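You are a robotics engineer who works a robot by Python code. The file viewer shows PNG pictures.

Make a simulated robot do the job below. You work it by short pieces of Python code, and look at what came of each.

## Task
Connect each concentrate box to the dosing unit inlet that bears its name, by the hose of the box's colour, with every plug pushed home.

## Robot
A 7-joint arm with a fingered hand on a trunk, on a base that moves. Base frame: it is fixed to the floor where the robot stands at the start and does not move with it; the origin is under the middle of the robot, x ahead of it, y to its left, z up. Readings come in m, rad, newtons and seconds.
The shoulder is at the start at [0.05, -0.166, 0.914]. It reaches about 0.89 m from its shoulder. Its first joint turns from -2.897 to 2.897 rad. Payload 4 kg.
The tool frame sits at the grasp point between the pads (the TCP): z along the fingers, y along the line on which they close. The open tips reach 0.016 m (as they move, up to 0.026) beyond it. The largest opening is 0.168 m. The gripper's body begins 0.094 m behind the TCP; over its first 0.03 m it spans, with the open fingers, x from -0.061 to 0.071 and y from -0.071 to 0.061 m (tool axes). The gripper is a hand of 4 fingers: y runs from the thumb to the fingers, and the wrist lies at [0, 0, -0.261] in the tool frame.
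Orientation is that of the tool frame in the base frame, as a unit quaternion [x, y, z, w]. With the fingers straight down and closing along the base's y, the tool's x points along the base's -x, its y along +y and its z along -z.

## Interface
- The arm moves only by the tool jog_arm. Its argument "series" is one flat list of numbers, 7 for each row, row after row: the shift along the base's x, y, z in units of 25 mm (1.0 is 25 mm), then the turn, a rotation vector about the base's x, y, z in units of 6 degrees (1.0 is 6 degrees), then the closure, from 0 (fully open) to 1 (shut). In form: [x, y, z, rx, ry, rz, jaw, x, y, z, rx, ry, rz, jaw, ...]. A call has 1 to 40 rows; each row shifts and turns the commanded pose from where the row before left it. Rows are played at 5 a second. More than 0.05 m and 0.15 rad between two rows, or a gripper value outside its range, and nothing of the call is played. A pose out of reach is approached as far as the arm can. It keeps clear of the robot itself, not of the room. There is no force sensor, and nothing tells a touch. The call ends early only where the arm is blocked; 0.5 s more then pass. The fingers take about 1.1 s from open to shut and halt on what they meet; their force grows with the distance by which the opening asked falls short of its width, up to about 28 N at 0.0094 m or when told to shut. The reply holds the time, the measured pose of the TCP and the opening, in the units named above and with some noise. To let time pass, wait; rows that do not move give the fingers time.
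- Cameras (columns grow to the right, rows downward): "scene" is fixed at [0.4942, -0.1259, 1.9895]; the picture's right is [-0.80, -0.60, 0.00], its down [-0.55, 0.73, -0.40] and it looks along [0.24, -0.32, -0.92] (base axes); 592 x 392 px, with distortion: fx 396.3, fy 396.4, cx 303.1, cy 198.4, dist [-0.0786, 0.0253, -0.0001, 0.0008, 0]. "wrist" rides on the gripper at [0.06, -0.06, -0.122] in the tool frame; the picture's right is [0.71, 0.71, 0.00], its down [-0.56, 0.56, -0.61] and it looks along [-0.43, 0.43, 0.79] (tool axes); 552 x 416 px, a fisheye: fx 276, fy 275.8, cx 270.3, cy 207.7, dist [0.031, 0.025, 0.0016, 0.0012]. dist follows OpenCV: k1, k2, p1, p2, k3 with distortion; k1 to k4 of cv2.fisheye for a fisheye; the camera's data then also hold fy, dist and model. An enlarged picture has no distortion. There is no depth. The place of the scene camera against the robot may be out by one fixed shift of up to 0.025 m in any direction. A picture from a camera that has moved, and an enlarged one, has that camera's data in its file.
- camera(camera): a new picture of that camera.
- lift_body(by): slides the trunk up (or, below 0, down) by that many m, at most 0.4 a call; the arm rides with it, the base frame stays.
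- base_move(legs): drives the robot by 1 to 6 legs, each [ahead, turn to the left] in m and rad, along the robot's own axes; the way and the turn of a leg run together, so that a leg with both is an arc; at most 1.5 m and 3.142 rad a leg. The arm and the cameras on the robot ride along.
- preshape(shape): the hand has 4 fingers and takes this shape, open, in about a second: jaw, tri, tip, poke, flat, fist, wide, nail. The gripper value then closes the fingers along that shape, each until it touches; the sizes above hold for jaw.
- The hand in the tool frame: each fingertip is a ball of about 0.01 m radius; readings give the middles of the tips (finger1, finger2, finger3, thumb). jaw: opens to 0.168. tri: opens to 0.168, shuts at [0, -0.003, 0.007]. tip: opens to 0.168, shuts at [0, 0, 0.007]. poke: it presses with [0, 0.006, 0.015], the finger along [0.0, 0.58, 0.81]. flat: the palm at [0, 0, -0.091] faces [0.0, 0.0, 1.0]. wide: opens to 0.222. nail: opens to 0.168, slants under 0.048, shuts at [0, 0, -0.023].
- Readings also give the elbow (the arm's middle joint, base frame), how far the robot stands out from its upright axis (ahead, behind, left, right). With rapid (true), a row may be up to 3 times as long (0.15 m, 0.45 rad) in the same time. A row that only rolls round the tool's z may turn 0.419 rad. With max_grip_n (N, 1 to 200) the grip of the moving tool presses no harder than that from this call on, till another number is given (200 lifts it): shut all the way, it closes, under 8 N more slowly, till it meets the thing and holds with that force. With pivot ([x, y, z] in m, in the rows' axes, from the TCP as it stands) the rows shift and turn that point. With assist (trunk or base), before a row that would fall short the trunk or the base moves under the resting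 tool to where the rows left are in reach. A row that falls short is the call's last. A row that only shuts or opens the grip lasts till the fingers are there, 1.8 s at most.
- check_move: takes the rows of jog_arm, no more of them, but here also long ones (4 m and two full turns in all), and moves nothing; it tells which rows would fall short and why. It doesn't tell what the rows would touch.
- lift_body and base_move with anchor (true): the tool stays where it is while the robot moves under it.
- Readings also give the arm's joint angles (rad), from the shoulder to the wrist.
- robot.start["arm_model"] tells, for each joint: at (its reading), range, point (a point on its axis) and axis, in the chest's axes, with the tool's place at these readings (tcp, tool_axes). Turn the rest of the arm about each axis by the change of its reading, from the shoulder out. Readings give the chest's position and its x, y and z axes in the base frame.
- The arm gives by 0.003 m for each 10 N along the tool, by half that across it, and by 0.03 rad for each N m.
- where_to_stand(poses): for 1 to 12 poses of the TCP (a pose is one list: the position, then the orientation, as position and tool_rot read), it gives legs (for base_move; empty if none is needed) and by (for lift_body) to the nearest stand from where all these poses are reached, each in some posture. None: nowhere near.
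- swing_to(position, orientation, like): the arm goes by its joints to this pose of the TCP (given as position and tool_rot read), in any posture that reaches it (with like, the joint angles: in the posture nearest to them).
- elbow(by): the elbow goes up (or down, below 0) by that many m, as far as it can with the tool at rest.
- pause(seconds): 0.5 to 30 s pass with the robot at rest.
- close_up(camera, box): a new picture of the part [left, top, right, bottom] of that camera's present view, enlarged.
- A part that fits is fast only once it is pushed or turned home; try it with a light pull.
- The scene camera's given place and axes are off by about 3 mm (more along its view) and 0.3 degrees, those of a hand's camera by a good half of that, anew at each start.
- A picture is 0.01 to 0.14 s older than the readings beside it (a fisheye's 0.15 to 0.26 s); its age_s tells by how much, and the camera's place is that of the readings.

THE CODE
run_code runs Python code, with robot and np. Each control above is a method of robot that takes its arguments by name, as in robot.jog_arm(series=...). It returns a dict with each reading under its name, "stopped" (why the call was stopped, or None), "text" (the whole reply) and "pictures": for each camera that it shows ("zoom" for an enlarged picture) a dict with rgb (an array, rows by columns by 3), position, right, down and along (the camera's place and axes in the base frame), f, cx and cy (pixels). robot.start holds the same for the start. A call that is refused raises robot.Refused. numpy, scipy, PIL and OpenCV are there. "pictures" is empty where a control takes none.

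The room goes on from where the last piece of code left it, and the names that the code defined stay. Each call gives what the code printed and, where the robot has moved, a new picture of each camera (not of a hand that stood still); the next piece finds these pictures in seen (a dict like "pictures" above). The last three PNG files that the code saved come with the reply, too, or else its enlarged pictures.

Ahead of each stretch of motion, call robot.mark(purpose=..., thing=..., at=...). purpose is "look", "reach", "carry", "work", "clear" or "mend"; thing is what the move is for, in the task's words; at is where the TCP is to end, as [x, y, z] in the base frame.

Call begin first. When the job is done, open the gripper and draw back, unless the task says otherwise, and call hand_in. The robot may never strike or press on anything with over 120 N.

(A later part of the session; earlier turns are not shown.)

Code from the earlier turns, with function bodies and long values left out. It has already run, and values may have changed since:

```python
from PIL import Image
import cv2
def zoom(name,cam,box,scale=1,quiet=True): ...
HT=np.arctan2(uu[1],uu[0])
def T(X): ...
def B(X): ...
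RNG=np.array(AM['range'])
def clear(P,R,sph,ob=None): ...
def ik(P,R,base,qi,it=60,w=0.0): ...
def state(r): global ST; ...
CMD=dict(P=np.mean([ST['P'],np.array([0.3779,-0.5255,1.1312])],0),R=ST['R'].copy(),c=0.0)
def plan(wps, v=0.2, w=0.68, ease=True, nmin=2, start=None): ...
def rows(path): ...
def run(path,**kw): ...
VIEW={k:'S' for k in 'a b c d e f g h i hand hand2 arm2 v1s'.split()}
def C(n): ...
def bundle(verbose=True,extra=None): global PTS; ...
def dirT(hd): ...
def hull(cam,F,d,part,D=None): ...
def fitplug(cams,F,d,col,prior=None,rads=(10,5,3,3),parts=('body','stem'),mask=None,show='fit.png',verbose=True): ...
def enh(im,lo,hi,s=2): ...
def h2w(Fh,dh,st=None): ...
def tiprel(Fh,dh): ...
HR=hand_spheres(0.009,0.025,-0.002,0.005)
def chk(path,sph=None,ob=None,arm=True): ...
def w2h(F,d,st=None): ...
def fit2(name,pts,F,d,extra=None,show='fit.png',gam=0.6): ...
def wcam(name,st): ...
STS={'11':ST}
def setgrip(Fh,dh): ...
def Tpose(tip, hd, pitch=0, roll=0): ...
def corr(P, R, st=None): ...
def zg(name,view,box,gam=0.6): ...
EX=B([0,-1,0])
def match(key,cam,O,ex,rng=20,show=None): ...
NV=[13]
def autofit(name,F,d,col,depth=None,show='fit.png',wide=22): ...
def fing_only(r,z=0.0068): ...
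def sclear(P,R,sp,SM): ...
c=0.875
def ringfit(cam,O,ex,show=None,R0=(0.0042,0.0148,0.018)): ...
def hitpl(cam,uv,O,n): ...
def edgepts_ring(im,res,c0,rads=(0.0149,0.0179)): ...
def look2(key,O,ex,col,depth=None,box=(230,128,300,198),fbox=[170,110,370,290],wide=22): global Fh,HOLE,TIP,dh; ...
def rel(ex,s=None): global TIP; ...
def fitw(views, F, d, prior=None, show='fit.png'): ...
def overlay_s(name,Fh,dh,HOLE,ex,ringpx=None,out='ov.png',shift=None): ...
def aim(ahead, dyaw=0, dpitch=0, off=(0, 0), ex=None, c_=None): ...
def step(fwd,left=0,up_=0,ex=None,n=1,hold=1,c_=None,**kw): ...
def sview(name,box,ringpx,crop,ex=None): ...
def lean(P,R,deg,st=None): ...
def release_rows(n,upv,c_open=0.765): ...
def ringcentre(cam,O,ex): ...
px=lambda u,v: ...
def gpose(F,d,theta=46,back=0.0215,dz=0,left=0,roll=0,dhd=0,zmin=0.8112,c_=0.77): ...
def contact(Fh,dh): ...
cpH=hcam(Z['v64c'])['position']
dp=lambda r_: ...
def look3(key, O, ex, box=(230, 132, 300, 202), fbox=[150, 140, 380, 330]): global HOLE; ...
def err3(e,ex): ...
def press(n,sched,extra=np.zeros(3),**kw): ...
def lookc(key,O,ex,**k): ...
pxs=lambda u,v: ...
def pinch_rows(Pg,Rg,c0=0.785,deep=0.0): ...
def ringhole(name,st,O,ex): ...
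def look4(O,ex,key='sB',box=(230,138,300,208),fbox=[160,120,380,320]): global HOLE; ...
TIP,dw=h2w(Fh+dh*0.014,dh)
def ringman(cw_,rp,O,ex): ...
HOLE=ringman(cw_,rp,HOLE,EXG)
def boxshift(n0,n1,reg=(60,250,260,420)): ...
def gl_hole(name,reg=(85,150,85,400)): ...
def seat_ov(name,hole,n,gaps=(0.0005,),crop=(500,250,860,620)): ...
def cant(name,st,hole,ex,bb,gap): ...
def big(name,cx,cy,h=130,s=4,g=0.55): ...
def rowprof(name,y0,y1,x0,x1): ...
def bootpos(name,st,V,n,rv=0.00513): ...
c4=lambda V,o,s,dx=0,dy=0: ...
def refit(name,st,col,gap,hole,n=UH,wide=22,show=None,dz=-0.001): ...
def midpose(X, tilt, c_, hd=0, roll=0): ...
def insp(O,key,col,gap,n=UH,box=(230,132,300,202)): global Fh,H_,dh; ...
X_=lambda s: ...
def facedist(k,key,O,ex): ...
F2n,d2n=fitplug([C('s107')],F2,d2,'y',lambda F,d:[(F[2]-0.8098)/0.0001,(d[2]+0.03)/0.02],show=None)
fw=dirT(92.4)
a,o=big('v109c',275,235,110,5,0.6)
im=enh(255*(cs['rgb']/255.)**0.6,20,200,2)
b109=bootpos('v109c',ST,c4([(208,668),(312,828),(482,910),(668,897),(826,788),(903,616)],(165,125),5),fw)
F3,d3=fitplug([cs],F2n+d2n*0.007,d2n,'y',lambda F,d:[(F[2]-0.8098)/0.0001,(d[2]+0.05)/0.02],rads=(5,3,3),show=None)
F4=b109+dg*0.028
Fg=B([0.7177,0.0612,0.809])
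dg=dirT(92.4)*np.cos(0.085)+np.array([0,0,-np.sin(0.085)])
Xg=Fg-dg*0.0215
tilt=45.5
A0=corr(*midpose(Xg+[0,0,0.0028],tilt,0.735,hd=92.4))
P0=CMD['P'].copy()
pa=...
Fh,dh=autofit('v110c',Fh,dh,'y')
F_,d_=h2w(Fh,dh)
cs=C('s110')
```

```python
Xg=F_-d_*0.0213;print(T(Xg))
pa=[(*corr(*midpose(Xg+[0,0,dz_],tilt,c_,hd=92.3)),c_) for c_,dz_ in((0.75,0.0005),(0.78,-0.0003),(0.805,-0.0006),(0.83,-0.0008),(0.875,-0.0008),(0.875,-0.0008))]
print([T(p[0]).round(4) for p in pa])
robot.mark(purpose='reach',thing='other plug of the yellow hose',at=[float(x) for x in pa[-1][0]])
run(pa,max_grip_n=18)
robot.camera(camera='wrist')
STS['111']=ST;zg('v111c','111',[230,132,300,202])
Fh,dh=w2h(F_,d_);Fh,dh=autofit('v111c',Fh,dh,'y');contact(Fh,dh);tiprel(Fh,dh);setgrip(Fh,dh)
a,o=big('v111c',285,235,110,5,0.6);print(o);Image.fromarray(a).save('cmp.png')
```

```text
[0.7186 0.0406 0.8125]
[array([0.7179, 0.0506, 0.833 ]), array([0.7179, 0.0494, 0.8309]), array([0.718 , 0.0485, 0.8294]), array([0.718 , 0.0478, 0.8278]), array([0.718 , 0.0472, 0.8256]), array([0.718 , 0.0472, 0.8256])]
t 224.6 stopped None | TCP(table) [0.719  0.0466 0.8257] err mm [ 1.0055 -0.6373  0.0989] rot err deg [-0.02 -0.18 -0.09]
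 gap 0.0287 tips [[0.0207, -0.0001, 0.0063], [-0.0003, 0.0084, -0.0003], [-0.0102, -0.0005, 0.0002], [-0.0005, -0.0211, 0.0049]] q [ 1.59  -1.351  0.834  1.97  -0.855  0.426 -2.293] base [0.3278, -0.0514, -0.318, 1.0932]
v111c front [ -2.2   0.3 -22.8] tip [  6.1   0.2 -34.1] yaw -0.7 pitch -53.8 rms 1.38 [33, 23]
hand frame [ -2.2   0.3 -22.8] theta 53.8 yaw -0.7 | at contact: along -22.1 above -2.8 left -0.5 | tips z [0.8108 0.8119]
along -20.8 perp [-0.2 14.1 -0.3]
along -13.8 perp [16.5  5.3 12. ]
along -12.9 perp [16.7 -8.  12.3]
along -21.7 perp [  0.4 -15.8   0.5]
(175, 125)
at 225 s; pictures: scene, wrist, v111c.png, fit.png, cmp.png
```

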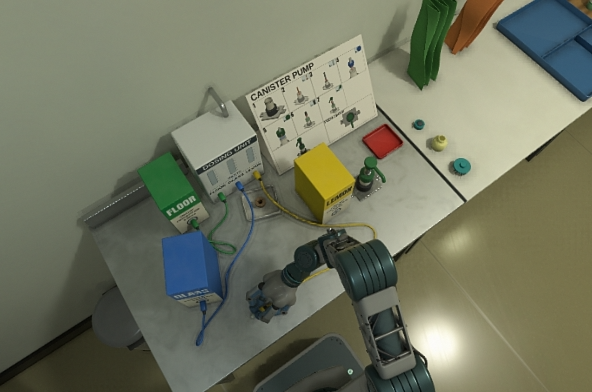

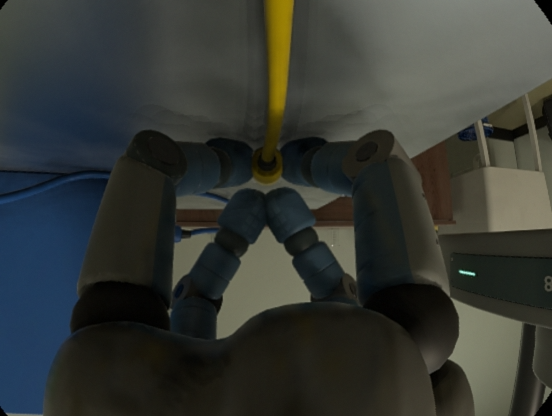

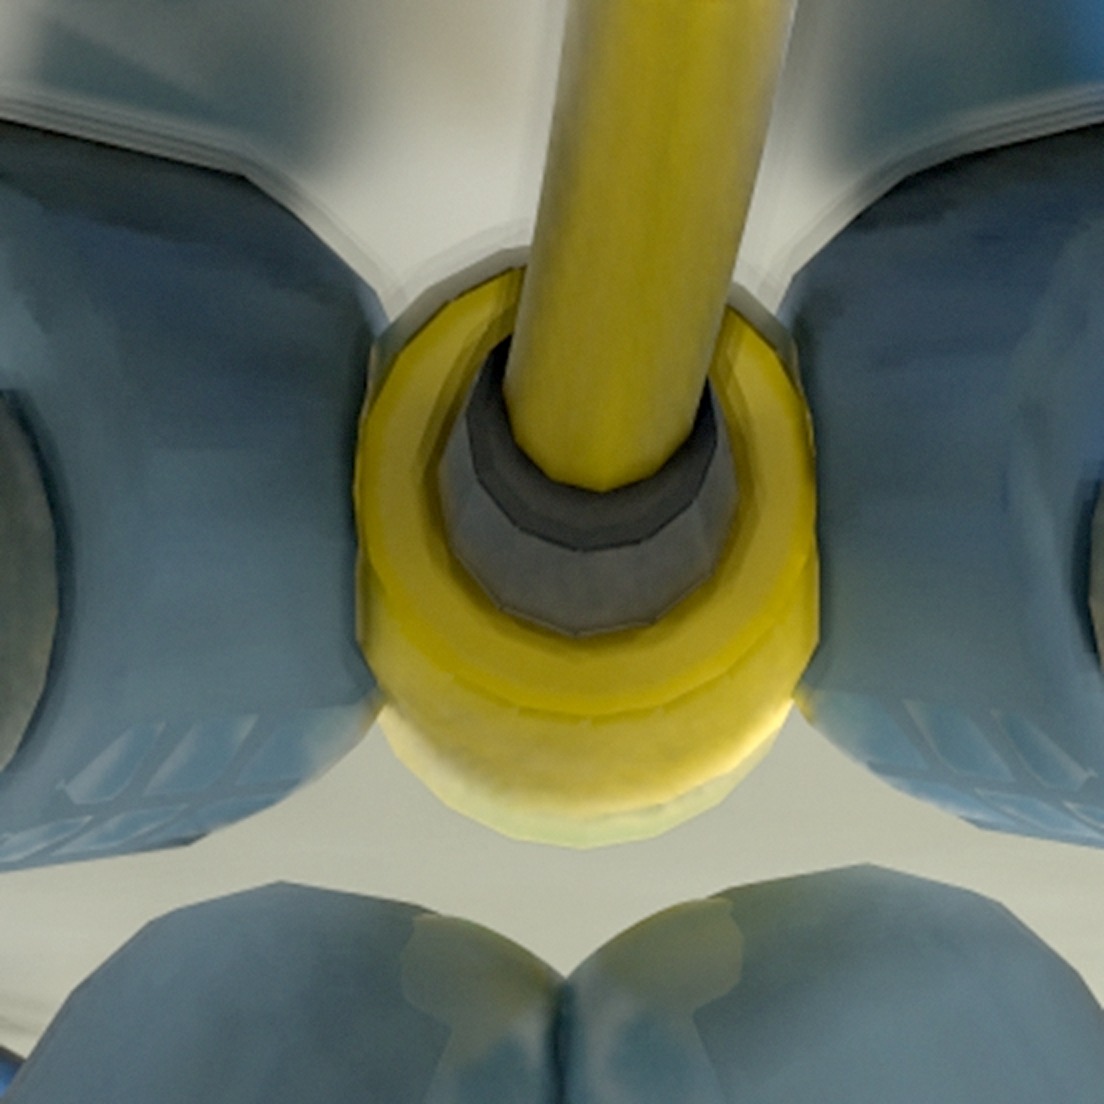

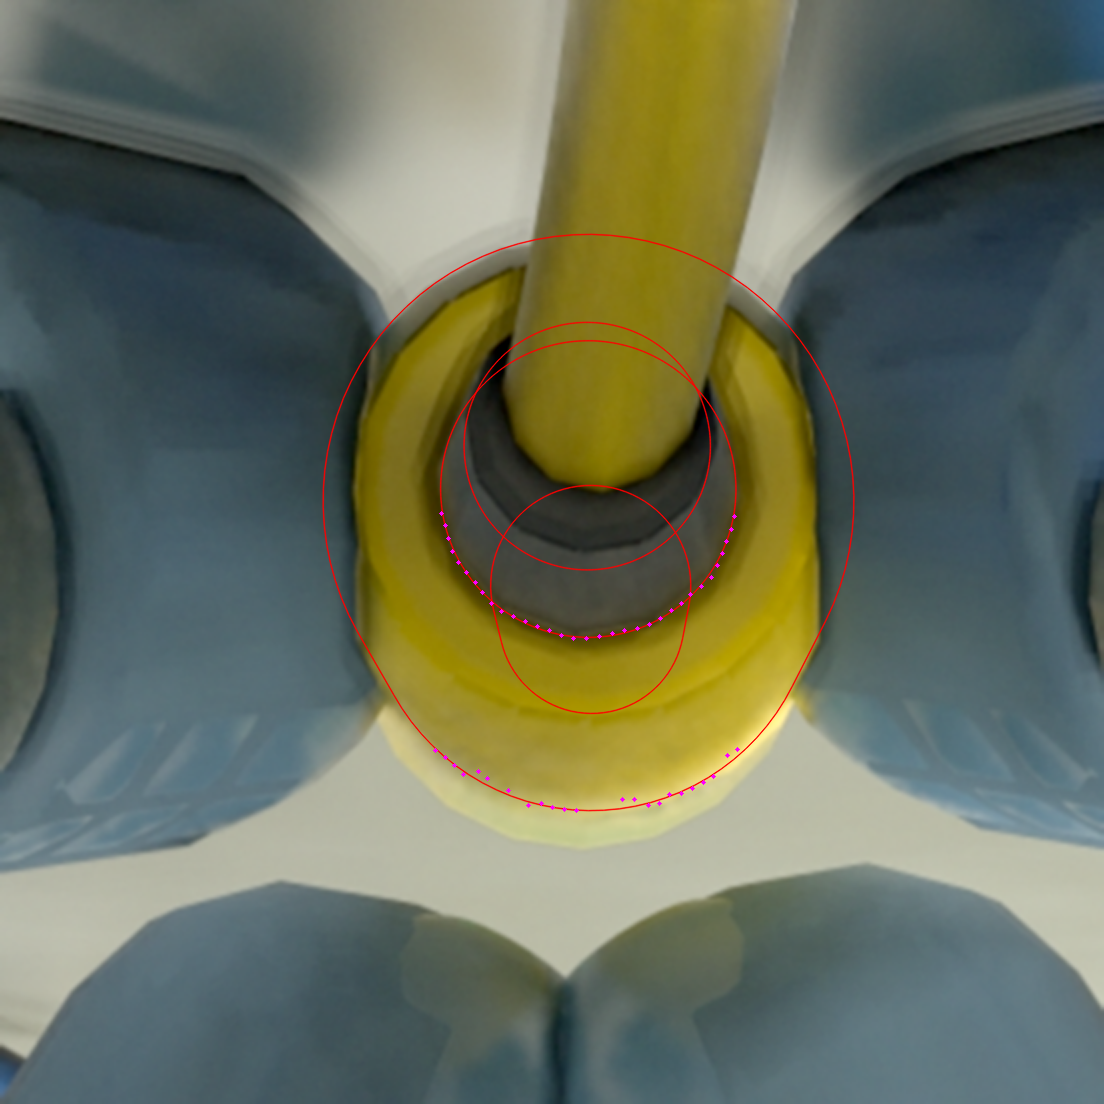

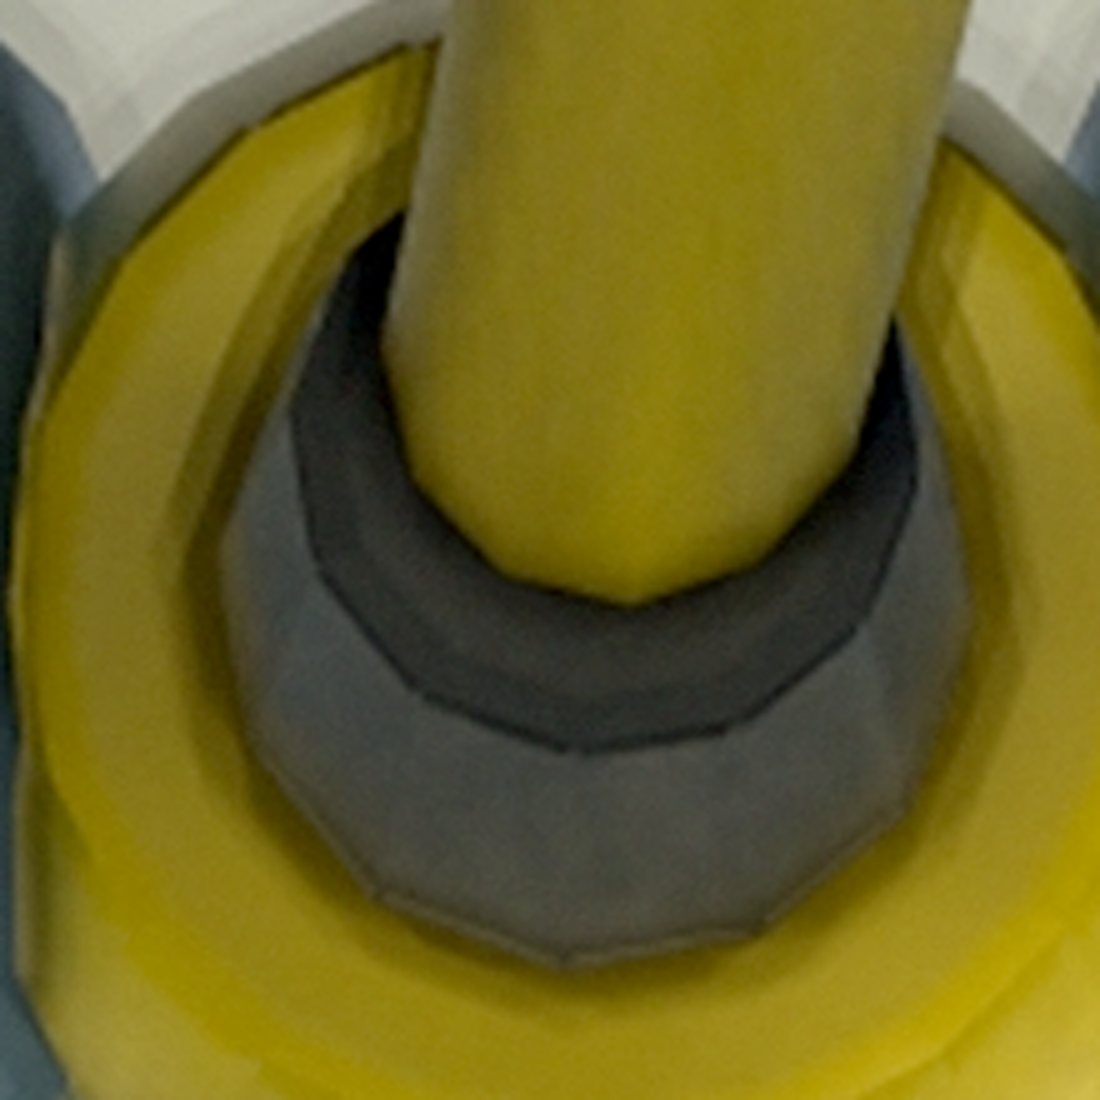

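```python
b111=bootpos('v111c',ST,c4([(222,565),(250,748),(378,902),(568,969),(765,932),(908,808),(972,622)],(175,125),5),fw)
Fh0,dh0=w2h(b111+d_*0.028,d_);r_b=np.linalg.norm(Fh0-dh0*0.022-cpH);print(r_b,np.linalg.norm(Fh-dh*0.022-cpH))
pts={'body':[(382,715),(410,765),(445,804),(507,836),(582,849),(655,835),(720,803),(770,748),(792,705),(510,249),(430,287),(388,328),(775,320),(735,284)],
     'bbase':[(447,549),(501,610),(578,636),(656,622),(713,572)],'bend':[(478,480),(517,526),(580,551),(643,542),(693,503)]}
Fh,dh=fit2('v111c',pts,Fh,dh,extra=dp(r_b));contact(Fh,dh);tiprel(Fh,dh);setgrip(Fh,dh)
zoom('s111','scene',[315,185,365,230],1);VIEW['s111']='S'
SL=B([0.830,-0.309,0.8436]);SLs=ringcentre(C('s111'),SL,EX);print(T(SLs),T(PTS['sL']))
zoom('s111h','scene',[290,170,410,290],1);VIEW['s111h']='S';Image.fromarray(enh(255*(C('s111h')['rgb']/255.)**0.7,20,220,2)).save('s111h.png')
```

```text
v111c boot base [0.7189 0.0359 0.8115] rms 0.6
0.14678932451874843 0.14450977152343325
front [ -0.    0.  -23.3] tip [  8.9  -0.2 -34.1] yaw -1.6 pitch -50.4 res [-1.  -0.1  1.1  0.6  0.5 -0.3  0.4  0.1  0.   3.3  3.4  2.4  1.7  2.7  2.4  0.8  0.   0.6  0.9  0.5 -0.2 -0.1  0.6  1.2 -3.2]
hand frame [ -0.    0.  -23.3] theta 50.4 yaw -1.6 | at contact: along -24.0 above -2.8 left -0.4 | tips z [0.8108 0.8119]
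along -22.7 perp [-0.2 14.1 -0.5]
along -14.3 perp [15.3  5.4 12.5]
along -13.3 perp [15.3 -7.8 12.9]
along -23.2 perp [  0.2 -15.7   0.5]
ring pts 90 [148.5513 141.3507]
[ 0.83   -0.3087  0.8453] [ 0.8298 -0.309   0.8442]
at 225 s; pictures: fit.png, s111.png, s111h.png
```

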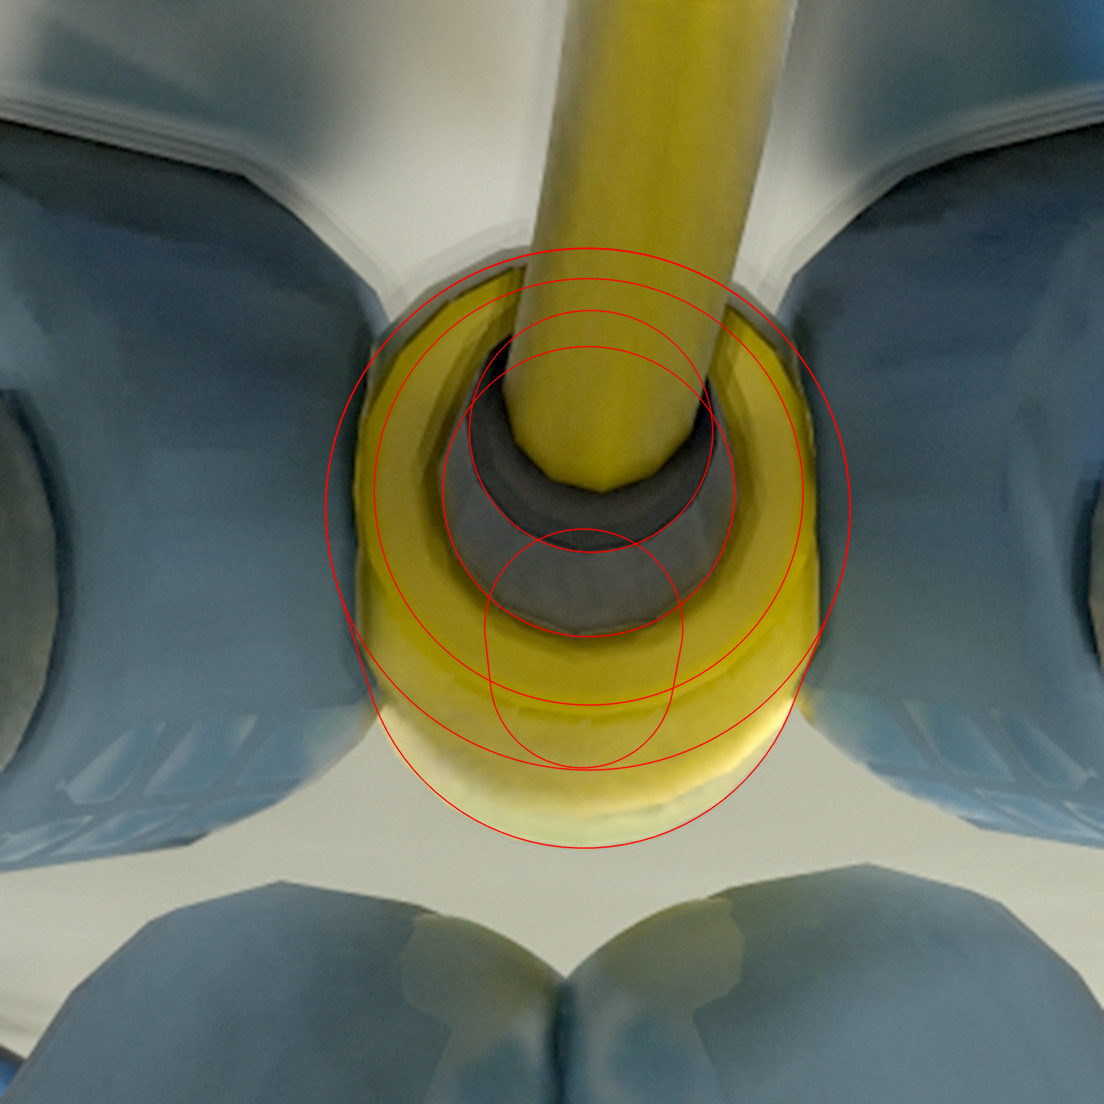

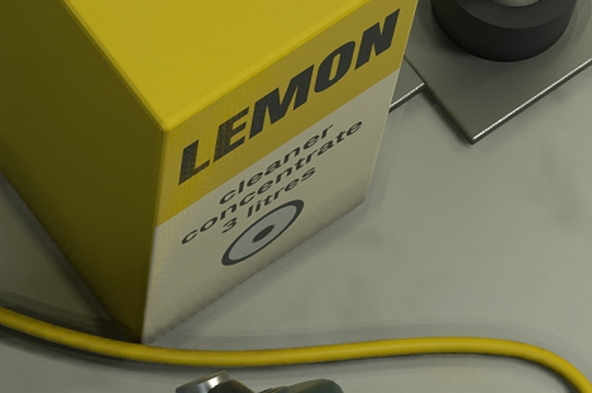

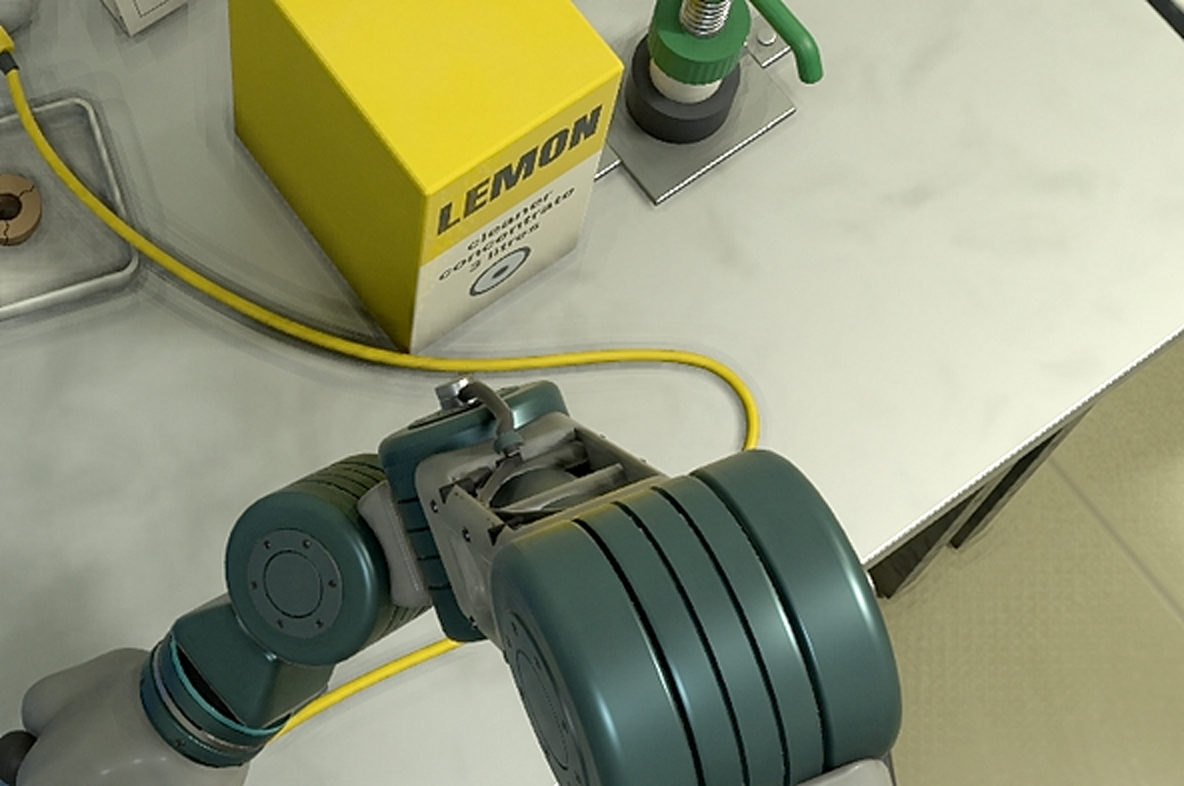

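```python
Fh,dh=fit2('v111c',pts,Fh,dh,extra=dp(0.1455),show=None);tiprel(Fh,dh);setgrip(Fh,dh)
SL=B([0.8295,-0.309,0.846]);nL=dirT(0.4);exL=np.cross(nL,[0,0,1.])
W=[(CMD['P']+[0,0,0.012],CMD['R'],c),(CMD['P']+[0,0,0.035]+B([0.002,-0.008,0]),CMD['R'],c)]
for t_,hd,pt in(([0.738,-0.01,0.872],72,-2),([0.752,-0.135,0.878],44,0),([0.770,-0.25,0.868],15,0),([0.787,-0.303,0.853],2,0),([0.800,-0.309,0.8485],0.4,0)):
    W.append((*Tpose(B(t_),hd,pt,0),c))
pa=plan(W,v=0.15,w=0.6)
chk(pa,HR)
q=ST['q'].copy()
for p in pa:
    q,e_=ik(p[0],p[1],ST['base'],q);print(T(p[0]).round(3),q.round(2),round(e_,4),{k:round(v*1e3) for k,v in clear(p[0],p[1],HR).items() if v<0.04})
P_,R_=Tpose(SL+nL*0.03,0.4,0,0);print(robot.check_move(series=rows(pa+[(P_*0.5+pa[-1][0]*0.5,R_,c),(P_,R_,c)]))['text'][:300]);print(RNG)
```

```text
front [ -0.6   0.  -22.5] tip [  8.3  -0.2 -33.3] yaw -1.7 pitch -50.5 res [-1.3 -0.3  1.   0.6  0.6 -0.2  0.5  0.  -0.1  2.3  2.5  1.5  0.8  1.7  2.1  0.7  0.   0.6  0.8  0.4 -0.3 -0.1  0.5  1.1 -1.6]
along -21.7 perp [-0.3 14.1 -0.6]
along -13.4 perp [15.2  5.5 12.4]
along -12.3 perp [15.3 -7.8 12.8]
along -22.2 perp [  0.1 -15.7   0.5]
18 rows; hand {'lemon': 0.0493, 'table': 0.0082, 'pump': 0.0455} arm {} [ 1.9  -1.02  0.68  2.14 -0.68 -0.26 -1.67]
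every row is in reach

[0.718 0.047 0.835] [ 1.59 -1.35  0.81  1.98 -0.86  0.45 -2.28] 0.0002 {'table': 8}
[0.719 0.042 0.856] [ 1.6  -1.34  0.75  1.98 -0.89  0.49 -2.25] 0.0 {'table': 28}
[0.723 0.021 0.873] [ 1.63 -1.3   0.71  1.99 -0.92  0.52 -2.21] 0.0 {}
[ 0.726 -0.004  0.882] [ 1.68 -1.26  0.68  2.01 -0.93  0.51 -2.19] 0.0 {}
[ 0.728 -0.028  0.886] [ 1.73 -1.24  0.67  2.03 -0.94  0.48 -2.17] 0.0 {}
[ 0.729 -0.049  0.889] [ 1.78 -1.21  0.66  2.05 -0.95  0.43 -2.15] 0.0 {}
[ 0.729 -0.074  0.89 ] [ 1.83 -1.19  0.66  2.07 -0.95  0.4  -2.14] 0.0 {}
[ 0.729 -0.101  0.892] [ 1.87 -1.16  0.65  2.08 -0.95  0.36 -2.12] 0.0 {}
[ 0.73  -0.129  0.892] [ 1.9  -1.13  0.65  2.09 -0.94  0.33 -2.1 ] 0.0 {}
[ 0.73  -0.157  0.893] [ 1.93 -1.1   0.65  2.09 -0.93  0.29 -2.07] 0.0 {}
[ 0.731 -0.183  0.892] [ 1.96 -1.08  0.65  2.1  -0.92  0.23 -2.04] 0.0 {}
[ 0.733 -0.207  0.89 ] [ 1.97 -1.06  0.64  2.12 -0.89  0.17 -2.  ] 0.0 {}
[ 0.736 -0.228  0.887] [ 1.98 -1.05  0.64  2.13 -0.87  0.09 -1.95] 0.0 {}
[ 0.739 -0.248  0.884] [ 1.98 -1.05  0.63  2.15 -0.83  0.01 -1.9 ] 0.0 {}
[ 0.742 -0.269  0.881] [ 1.98 -1.04  0.63  2.17 -0.79 -0.08 -1.84] 0.0 {}
[ 0.748 -0.292  0.874] [ 1.96 -1.03  0.65  2.17 -0.74 -0.17 -1.77] 0.0 {}
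[ 0.76  -0.307  0.866] [ 1.92 -1.02  0.67  2.16 -0.7  -0.24 -1.7 ] 0.0 {'table': 38}
[ 0.769 -0.31   0.863] [ 1.9  -1.02  0.68  2.14 -0.68 -0.26 -1.67] 0.0 {'table': 35}
every row is in reach
fingertips at the last pose, as now bent (base frame): [[0.691, -0.537, 0.846], [0.697, -0.548, 0.866], [0.693, -0.561, 0.867], [0.681, -0.565, 0.847]]
[[-2.8623  2.8623]
 [-2.3562  2.3562]
 [-1.4661  2.0595]
 [ 0.0349  2.5656]
 [-1.4661  1.4661]
 [-2.0071  2.0071]
 [-3.002   3.002 ]]
at 225 s; pictures: scene, wrist
```

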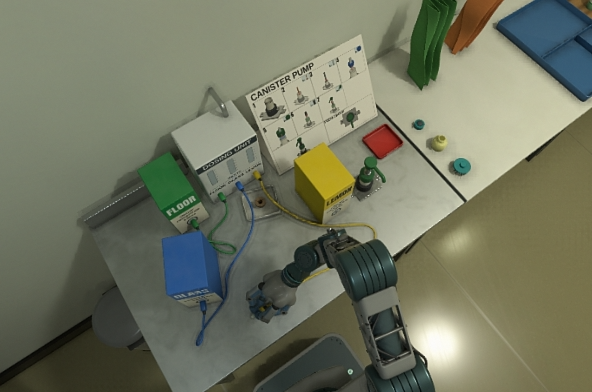

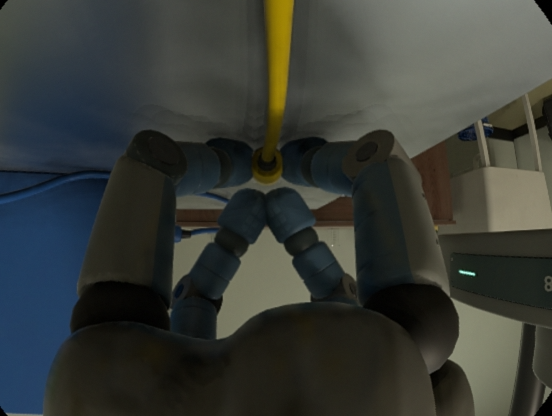

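```python
robot.mark(purpose='carry',thing='plug of the yellow hose to the LEMON box',at=[float(x) for x in pa[-1][0]])
run(pa+[pa[-1]],max_grip_n=22)
robot.camera(camera='wrist')
NV[0]=111
e=look2('sB',SL,exL,'y',box=(230,132,300,202),fbox=[160,120,380,320])
contact(Fh,dh)
```

```text
t 228.6 stopped None | TCP(table) [ 0.77   -0.3106  0.8633] err mm [ 0.9847 -1.0457  0.0776] rot err deg [-0.12  0.16 -0.07]
 gap 0.0287 tips [[0.0207, -0.0001, 0.0063], [-0.0001, 0.0093, -0.0011], [-0.0102, -0.0005, 0.0002], [-0.0005, -0.0211, 0.0049]] q [ 1.88  -1.     0.681  2.152 -0.675 -0.264 -1.674] base [0.3278, -0.0514, -0.318, 1.0942]
v112c front [  0.   -0.4 -22. ] tip [  9.2  -0.8 -32.6] yaw -2.5 pitch -49.1 rms 0.62 [33, 29]
  hole [ 0.8295 -0.3097  0.845 ] 0.96 | hole-tip mm: ahead 28.5 left 0.7 up -4.6 | plug yaw -0.6 pitch 1.3
hand frame [  0.   -0.4 -22. ] theta 49.1 yaw -2.5 | at contact: along -23.1 above -3.2 left -0.2 | tips z [0.8479 0.849 ]
at 229 s; pictures: scene, wrist, face.png, fit112.png, match.png
```

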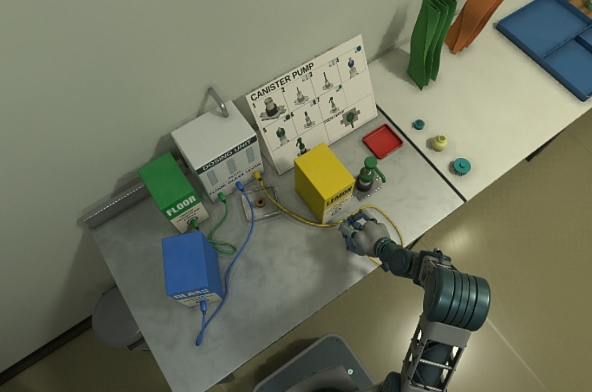

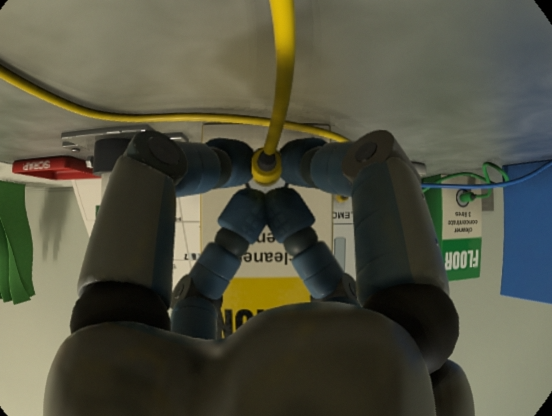

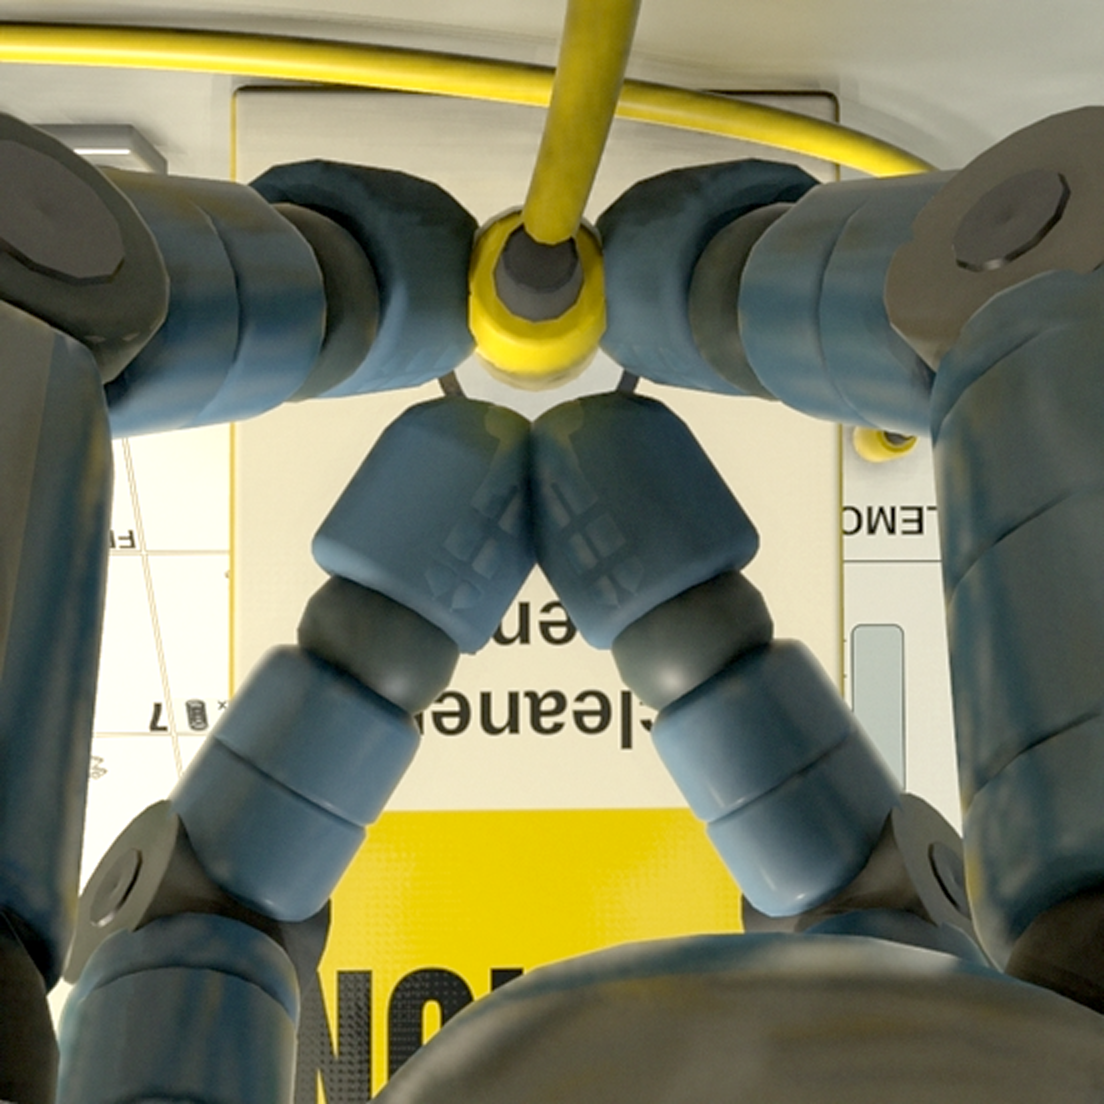

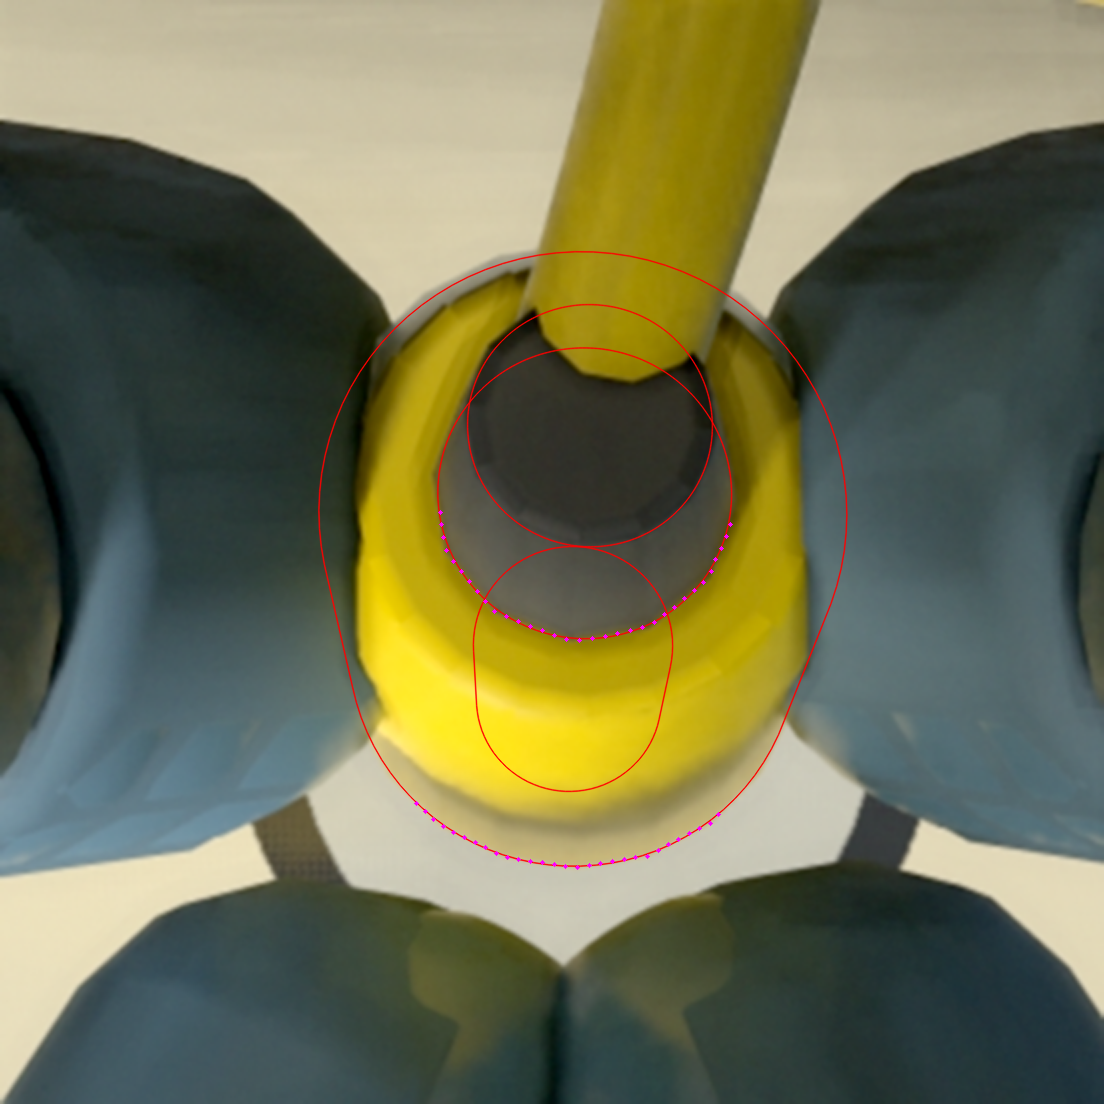

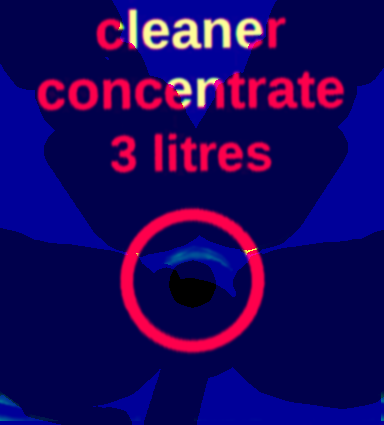

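```python
print(facedist('112','sB',SL,exL))
Ht=HOLE.copy()
cw=wcam('v112c',ST)
Hr=ringman(cw,{0.0149:[(307,800),(325,840),(348,882),(866,795),(852,828),(838,861)],0.0179:[(253,826),(276,878),(918,822),(900,868)]},HOLE,exL);print(T(Hr),T(Ht))
# box edges give the face's distance and middle, too
cb=wcam('v112b',ST)
for q in((232,130),(231,500),(231,690),(837,120),(843,500),(845,700),(400,87),(780,92)): print(q,T(hitpl(cb,px(*q),SL,nL)).round(4))
```

```text
[(-8, 0.8), (-6, 0.87), (-4, 0.91), (-2, 0.94), (0, 0.96), (2, 0.98), (4, 0.98), (6, 0.98), (8, 0.97)]
[-0.1983  2.3034  0.5328] [ 0.01 -0.08  0.01  0.03 -0.07  0.05  0.03  0.02 -0.03  0.01]
[ 0.8318 -0.3095  0.8456] [ 0.8295 -0.3097  0.845 ]
(232, 130) [ 0.8299 -0.3607  0.8102]
(231, 500) [ 0.8299 -0.3602  0.8718]
(231, 690) [ 0.8299 -0.3599  0.903 ]
(837, 120) [ 0.8292 -0.2596  0.8077]
(843, 500) [ 0.8291 -0.2588  0.8716]
(845, 700) [ 0.8291 -0.2587  0.9047]
(400, 87) [ 0.8297 -0.3328  0.8028]
(780, 92) [ 0.8292 -0.2691  0.8031]
at 229 s; pictures: none, as the robot has not moved
```

```python
SL=B([0.8323,-0.3095,0.8453]);HOLE,s=match('sB',wcam('v112b',ST),SL,exL,rng=14);print(T(HOLE),s)
HOLE=(HOLE+Hr+nL*0.0005)/2;rel(exL)
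tg=aim(0.003,0.6,-1.4,(0,0),exL)
pa=plan([(tg[0]-nL*0.010+[0,0,0.0003],tg[1],c),tg],v=0.05,w=0.3)
chk(pa,HR)
robot.mark(purpose='carry',thing='plug of the yellow hose to the LEMON box',at=[float(x) for x in pa[-1][0]])
run(pa+[pa[-1]])
robot.camera(camera='wrist')
e=look2('sB',SL,exL,'y',box=(230,138,300,208),fbox=[160,120,380,320],wide=8)
k=str(NV[0]);print(facedist(k,'sB',SL,exL))
try: Hr=ringhole('v'+k+'c',ST,HOLE,exL);print(T(Hr),err3(Hr-TIP,exL))
except Exception as e_: print(e_)
```

```text
[ 0.8323 -0.3097  0.8454] 0.98
  hole [ 0.8323 -0.3096  0.8455] None | hole-tip mm: ahead 31.3 left 0.9 up -4.1 | plug yaw -0.6 pitch 1.3
5 rows; hand {'lemon': 0.0204, 'table': 0.0322, 'pump': 0.0415} arm {} [ 1.81 -0.98  0.69  2.09 -0.63 -0.24 -1.61]
every row is in reach

t 229.9 stopped None | TCP(table) [ 0.7981 -0.3102  0.8599] err mm [ 0.3981 -1.4185  0.0317] rot err deg [-0.21 -0.12  0.08]
 gap 0.0287 tips [[0.0207, -0.0001, 0.0063], [-0.0001, 0.0093, -0.0011], [-0.0102, -0.0005, 0.0002], [-0.0005, -0.0211, 0.0049]] q [ 1.803 -0.979  0.695  2.094 -0.632 -0.243 -1.611] base [0.3278, -0.0514, -0.318, 1.0942]
v113c front [  0.2  -0.3 -21.9] tip [  9.4  -0.7 -32.4] yaw -2.3 pitch -48.7 rms 0.64 [33, 29]
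  hole [ 0.8323 -0.3095  0.8467] 0.99 | hole-tip mm: ahead 3.5 left 0.3 up 0.9 | plug yaw 0.2 pitch 0.5
[(-8, 0.92), (-6, 0.96), (-4, 0.98), (-2, 0.99), (0, 0.99), (2, 0.97), (4, 0.95), (6, 0.91), (8, 0.87)]
ring pts 11 [296.8 300.8] rms 1.13 [-166. -162.  -22.  -18.]
[ 0.8323 -0.3092  0.8466] (np.float64(3.5168430517106275), np.float64(0.6556108756980924), np.float64(0.7869210196299603))
at 230 s; pictures: scene, wrist, face.png, fit113.png, match.png
```

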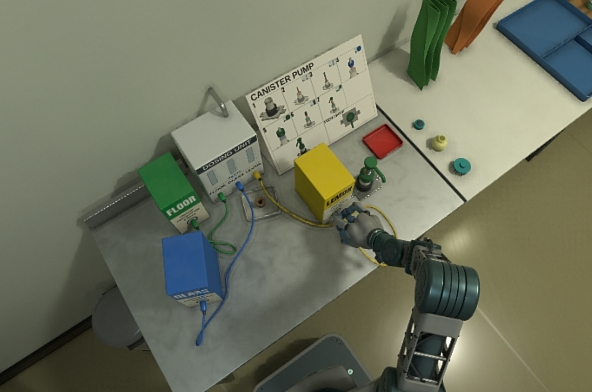

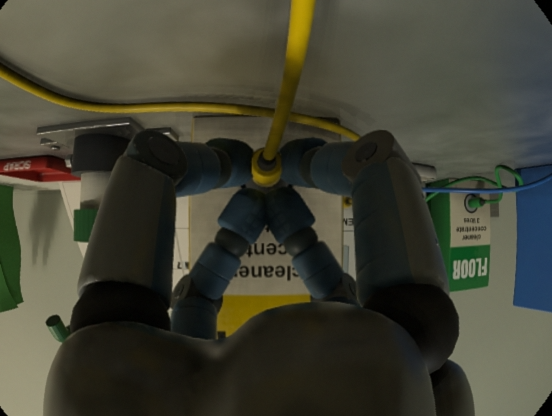

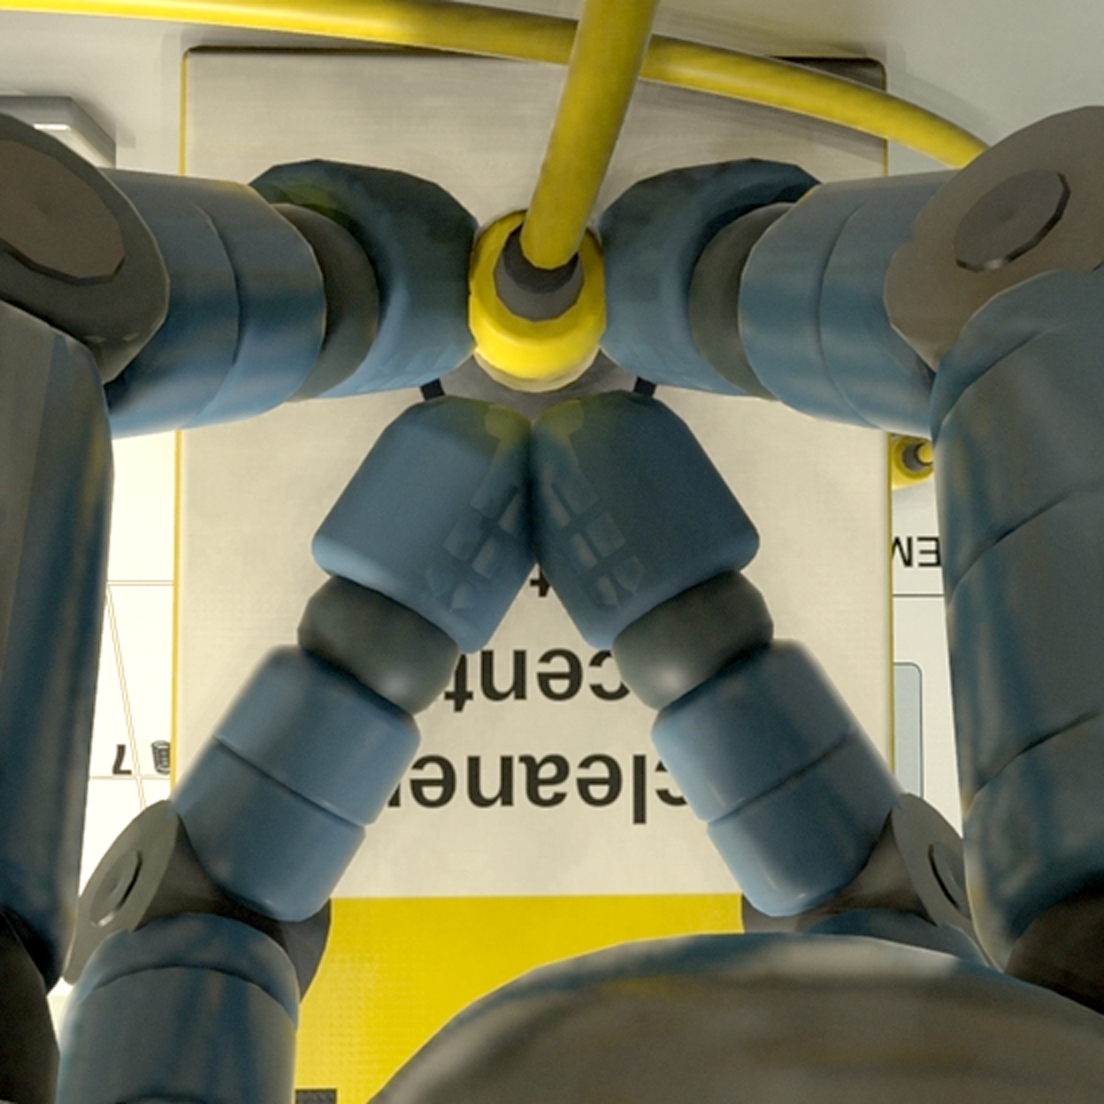

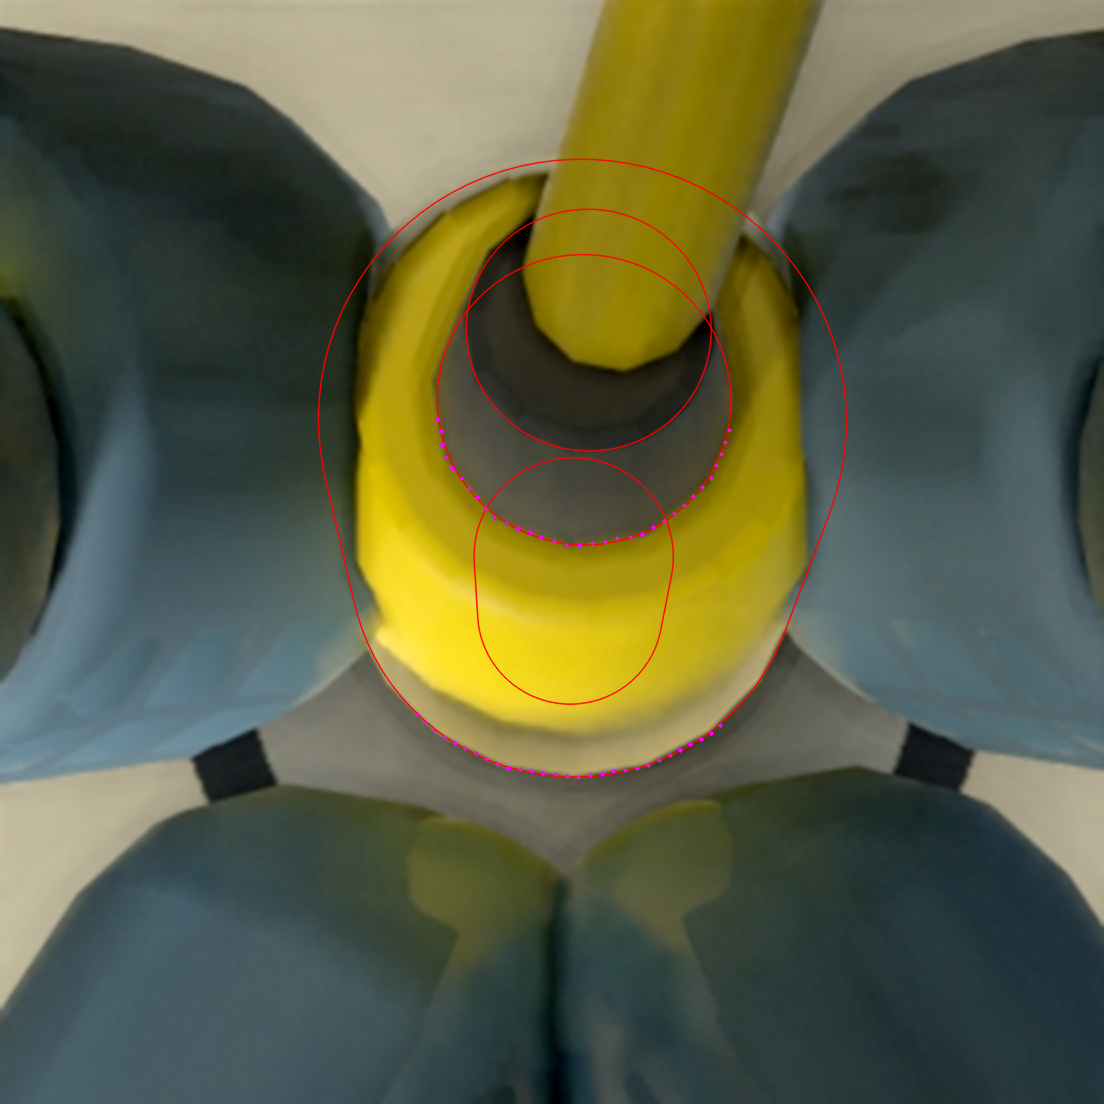

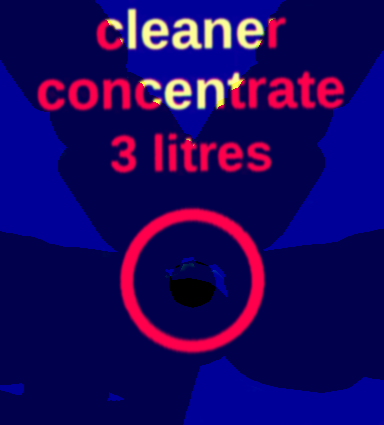

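```python
SL=SL-nL*0.001
robot.mark(purpose='work',thing='push the yellow plug into the LEMON box',at=[float(x) for x in ST['P']+nL*0.017])
P0=CMD['P'].copy();D=np.array([0,0,0.0009])-exL*0.0005;S113=ST
run([(P0+D,CMD['R'],c),(P0+D+nL*0.001,CMD['R'],c),(P0+D+nL*0.004,CMD['R'],c),(P0+D+nL*0.0075,CMD['R'],c),(P0+D+nL*0.0075,CMD['R'],c)])
adv=(ST['P']-S113['P'])@nL;print('adv',adv*1e3)
robot.camera(camera='wrist')
k=insp(SL,'sB','y',0.0165-adv,nL,box=(230,138,300,208));print(facedist(k,'sB',SL,exL))
zoom('s114','scene',[315,185,365,230],1);VIEW['s114']='S';print(boxshift('s111','s114',(20,200,120,400)))
```

```text
t 231.1 stopped None | TCP(table) [ 0.8034 -0.3088  0.8611] err mm [-1.778  -0.5443  0.3317] rot err deg [-0.08 -0.04  0.14]
 gap 0.0284 tips [[0.0207, -0.0001, 0.0063], [-0.0001, 0.0093, -0.0011], [-0.0102, -0.0005, 0.0002], [-0.0005, -0.0211, 0.0049]] q [ 1.785 -0.977  0.695  2.084 -0.621 -0.241 -1.592] base [0.3278, -0.0514, -0.318, 1.0942]
adv 5.330068797161943
114 hole [ 0.8313 -0.309   0.8471] 0.98
v114c front [  0.1  -0.4 -22.1] tip [  9.3  -0.8 -32.7] yaw -2.3 pitch -49.1 rms 0.79 [33, 29]
   gap 11.1 | axis at face: left 0.59 up -0.42 | rear left 0.37 up -0.49 | yaw 0.3 pitch 0.1
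along -22.0 perp [-0.4 14.4 -0.8]
along -13.4 perp [15.4  6.6 13.1]
along -12.0 perp [14.6 -7.5 12.9]
along -22.2 perp [ -0.1 -15.4   0.4]
[(-8, 0.89), (-6, 0.94), (-4, 0.98), (-2, 0.99), (0, 0.98), (2, 0.97), (4, 0.94), (6, 0.9), (8, 0.86)]
(array([-0.052 , -0.0528]), np.float32(0.81065106))
at 231 s; pictures: scene, wrist, fit.png, s114.png
```

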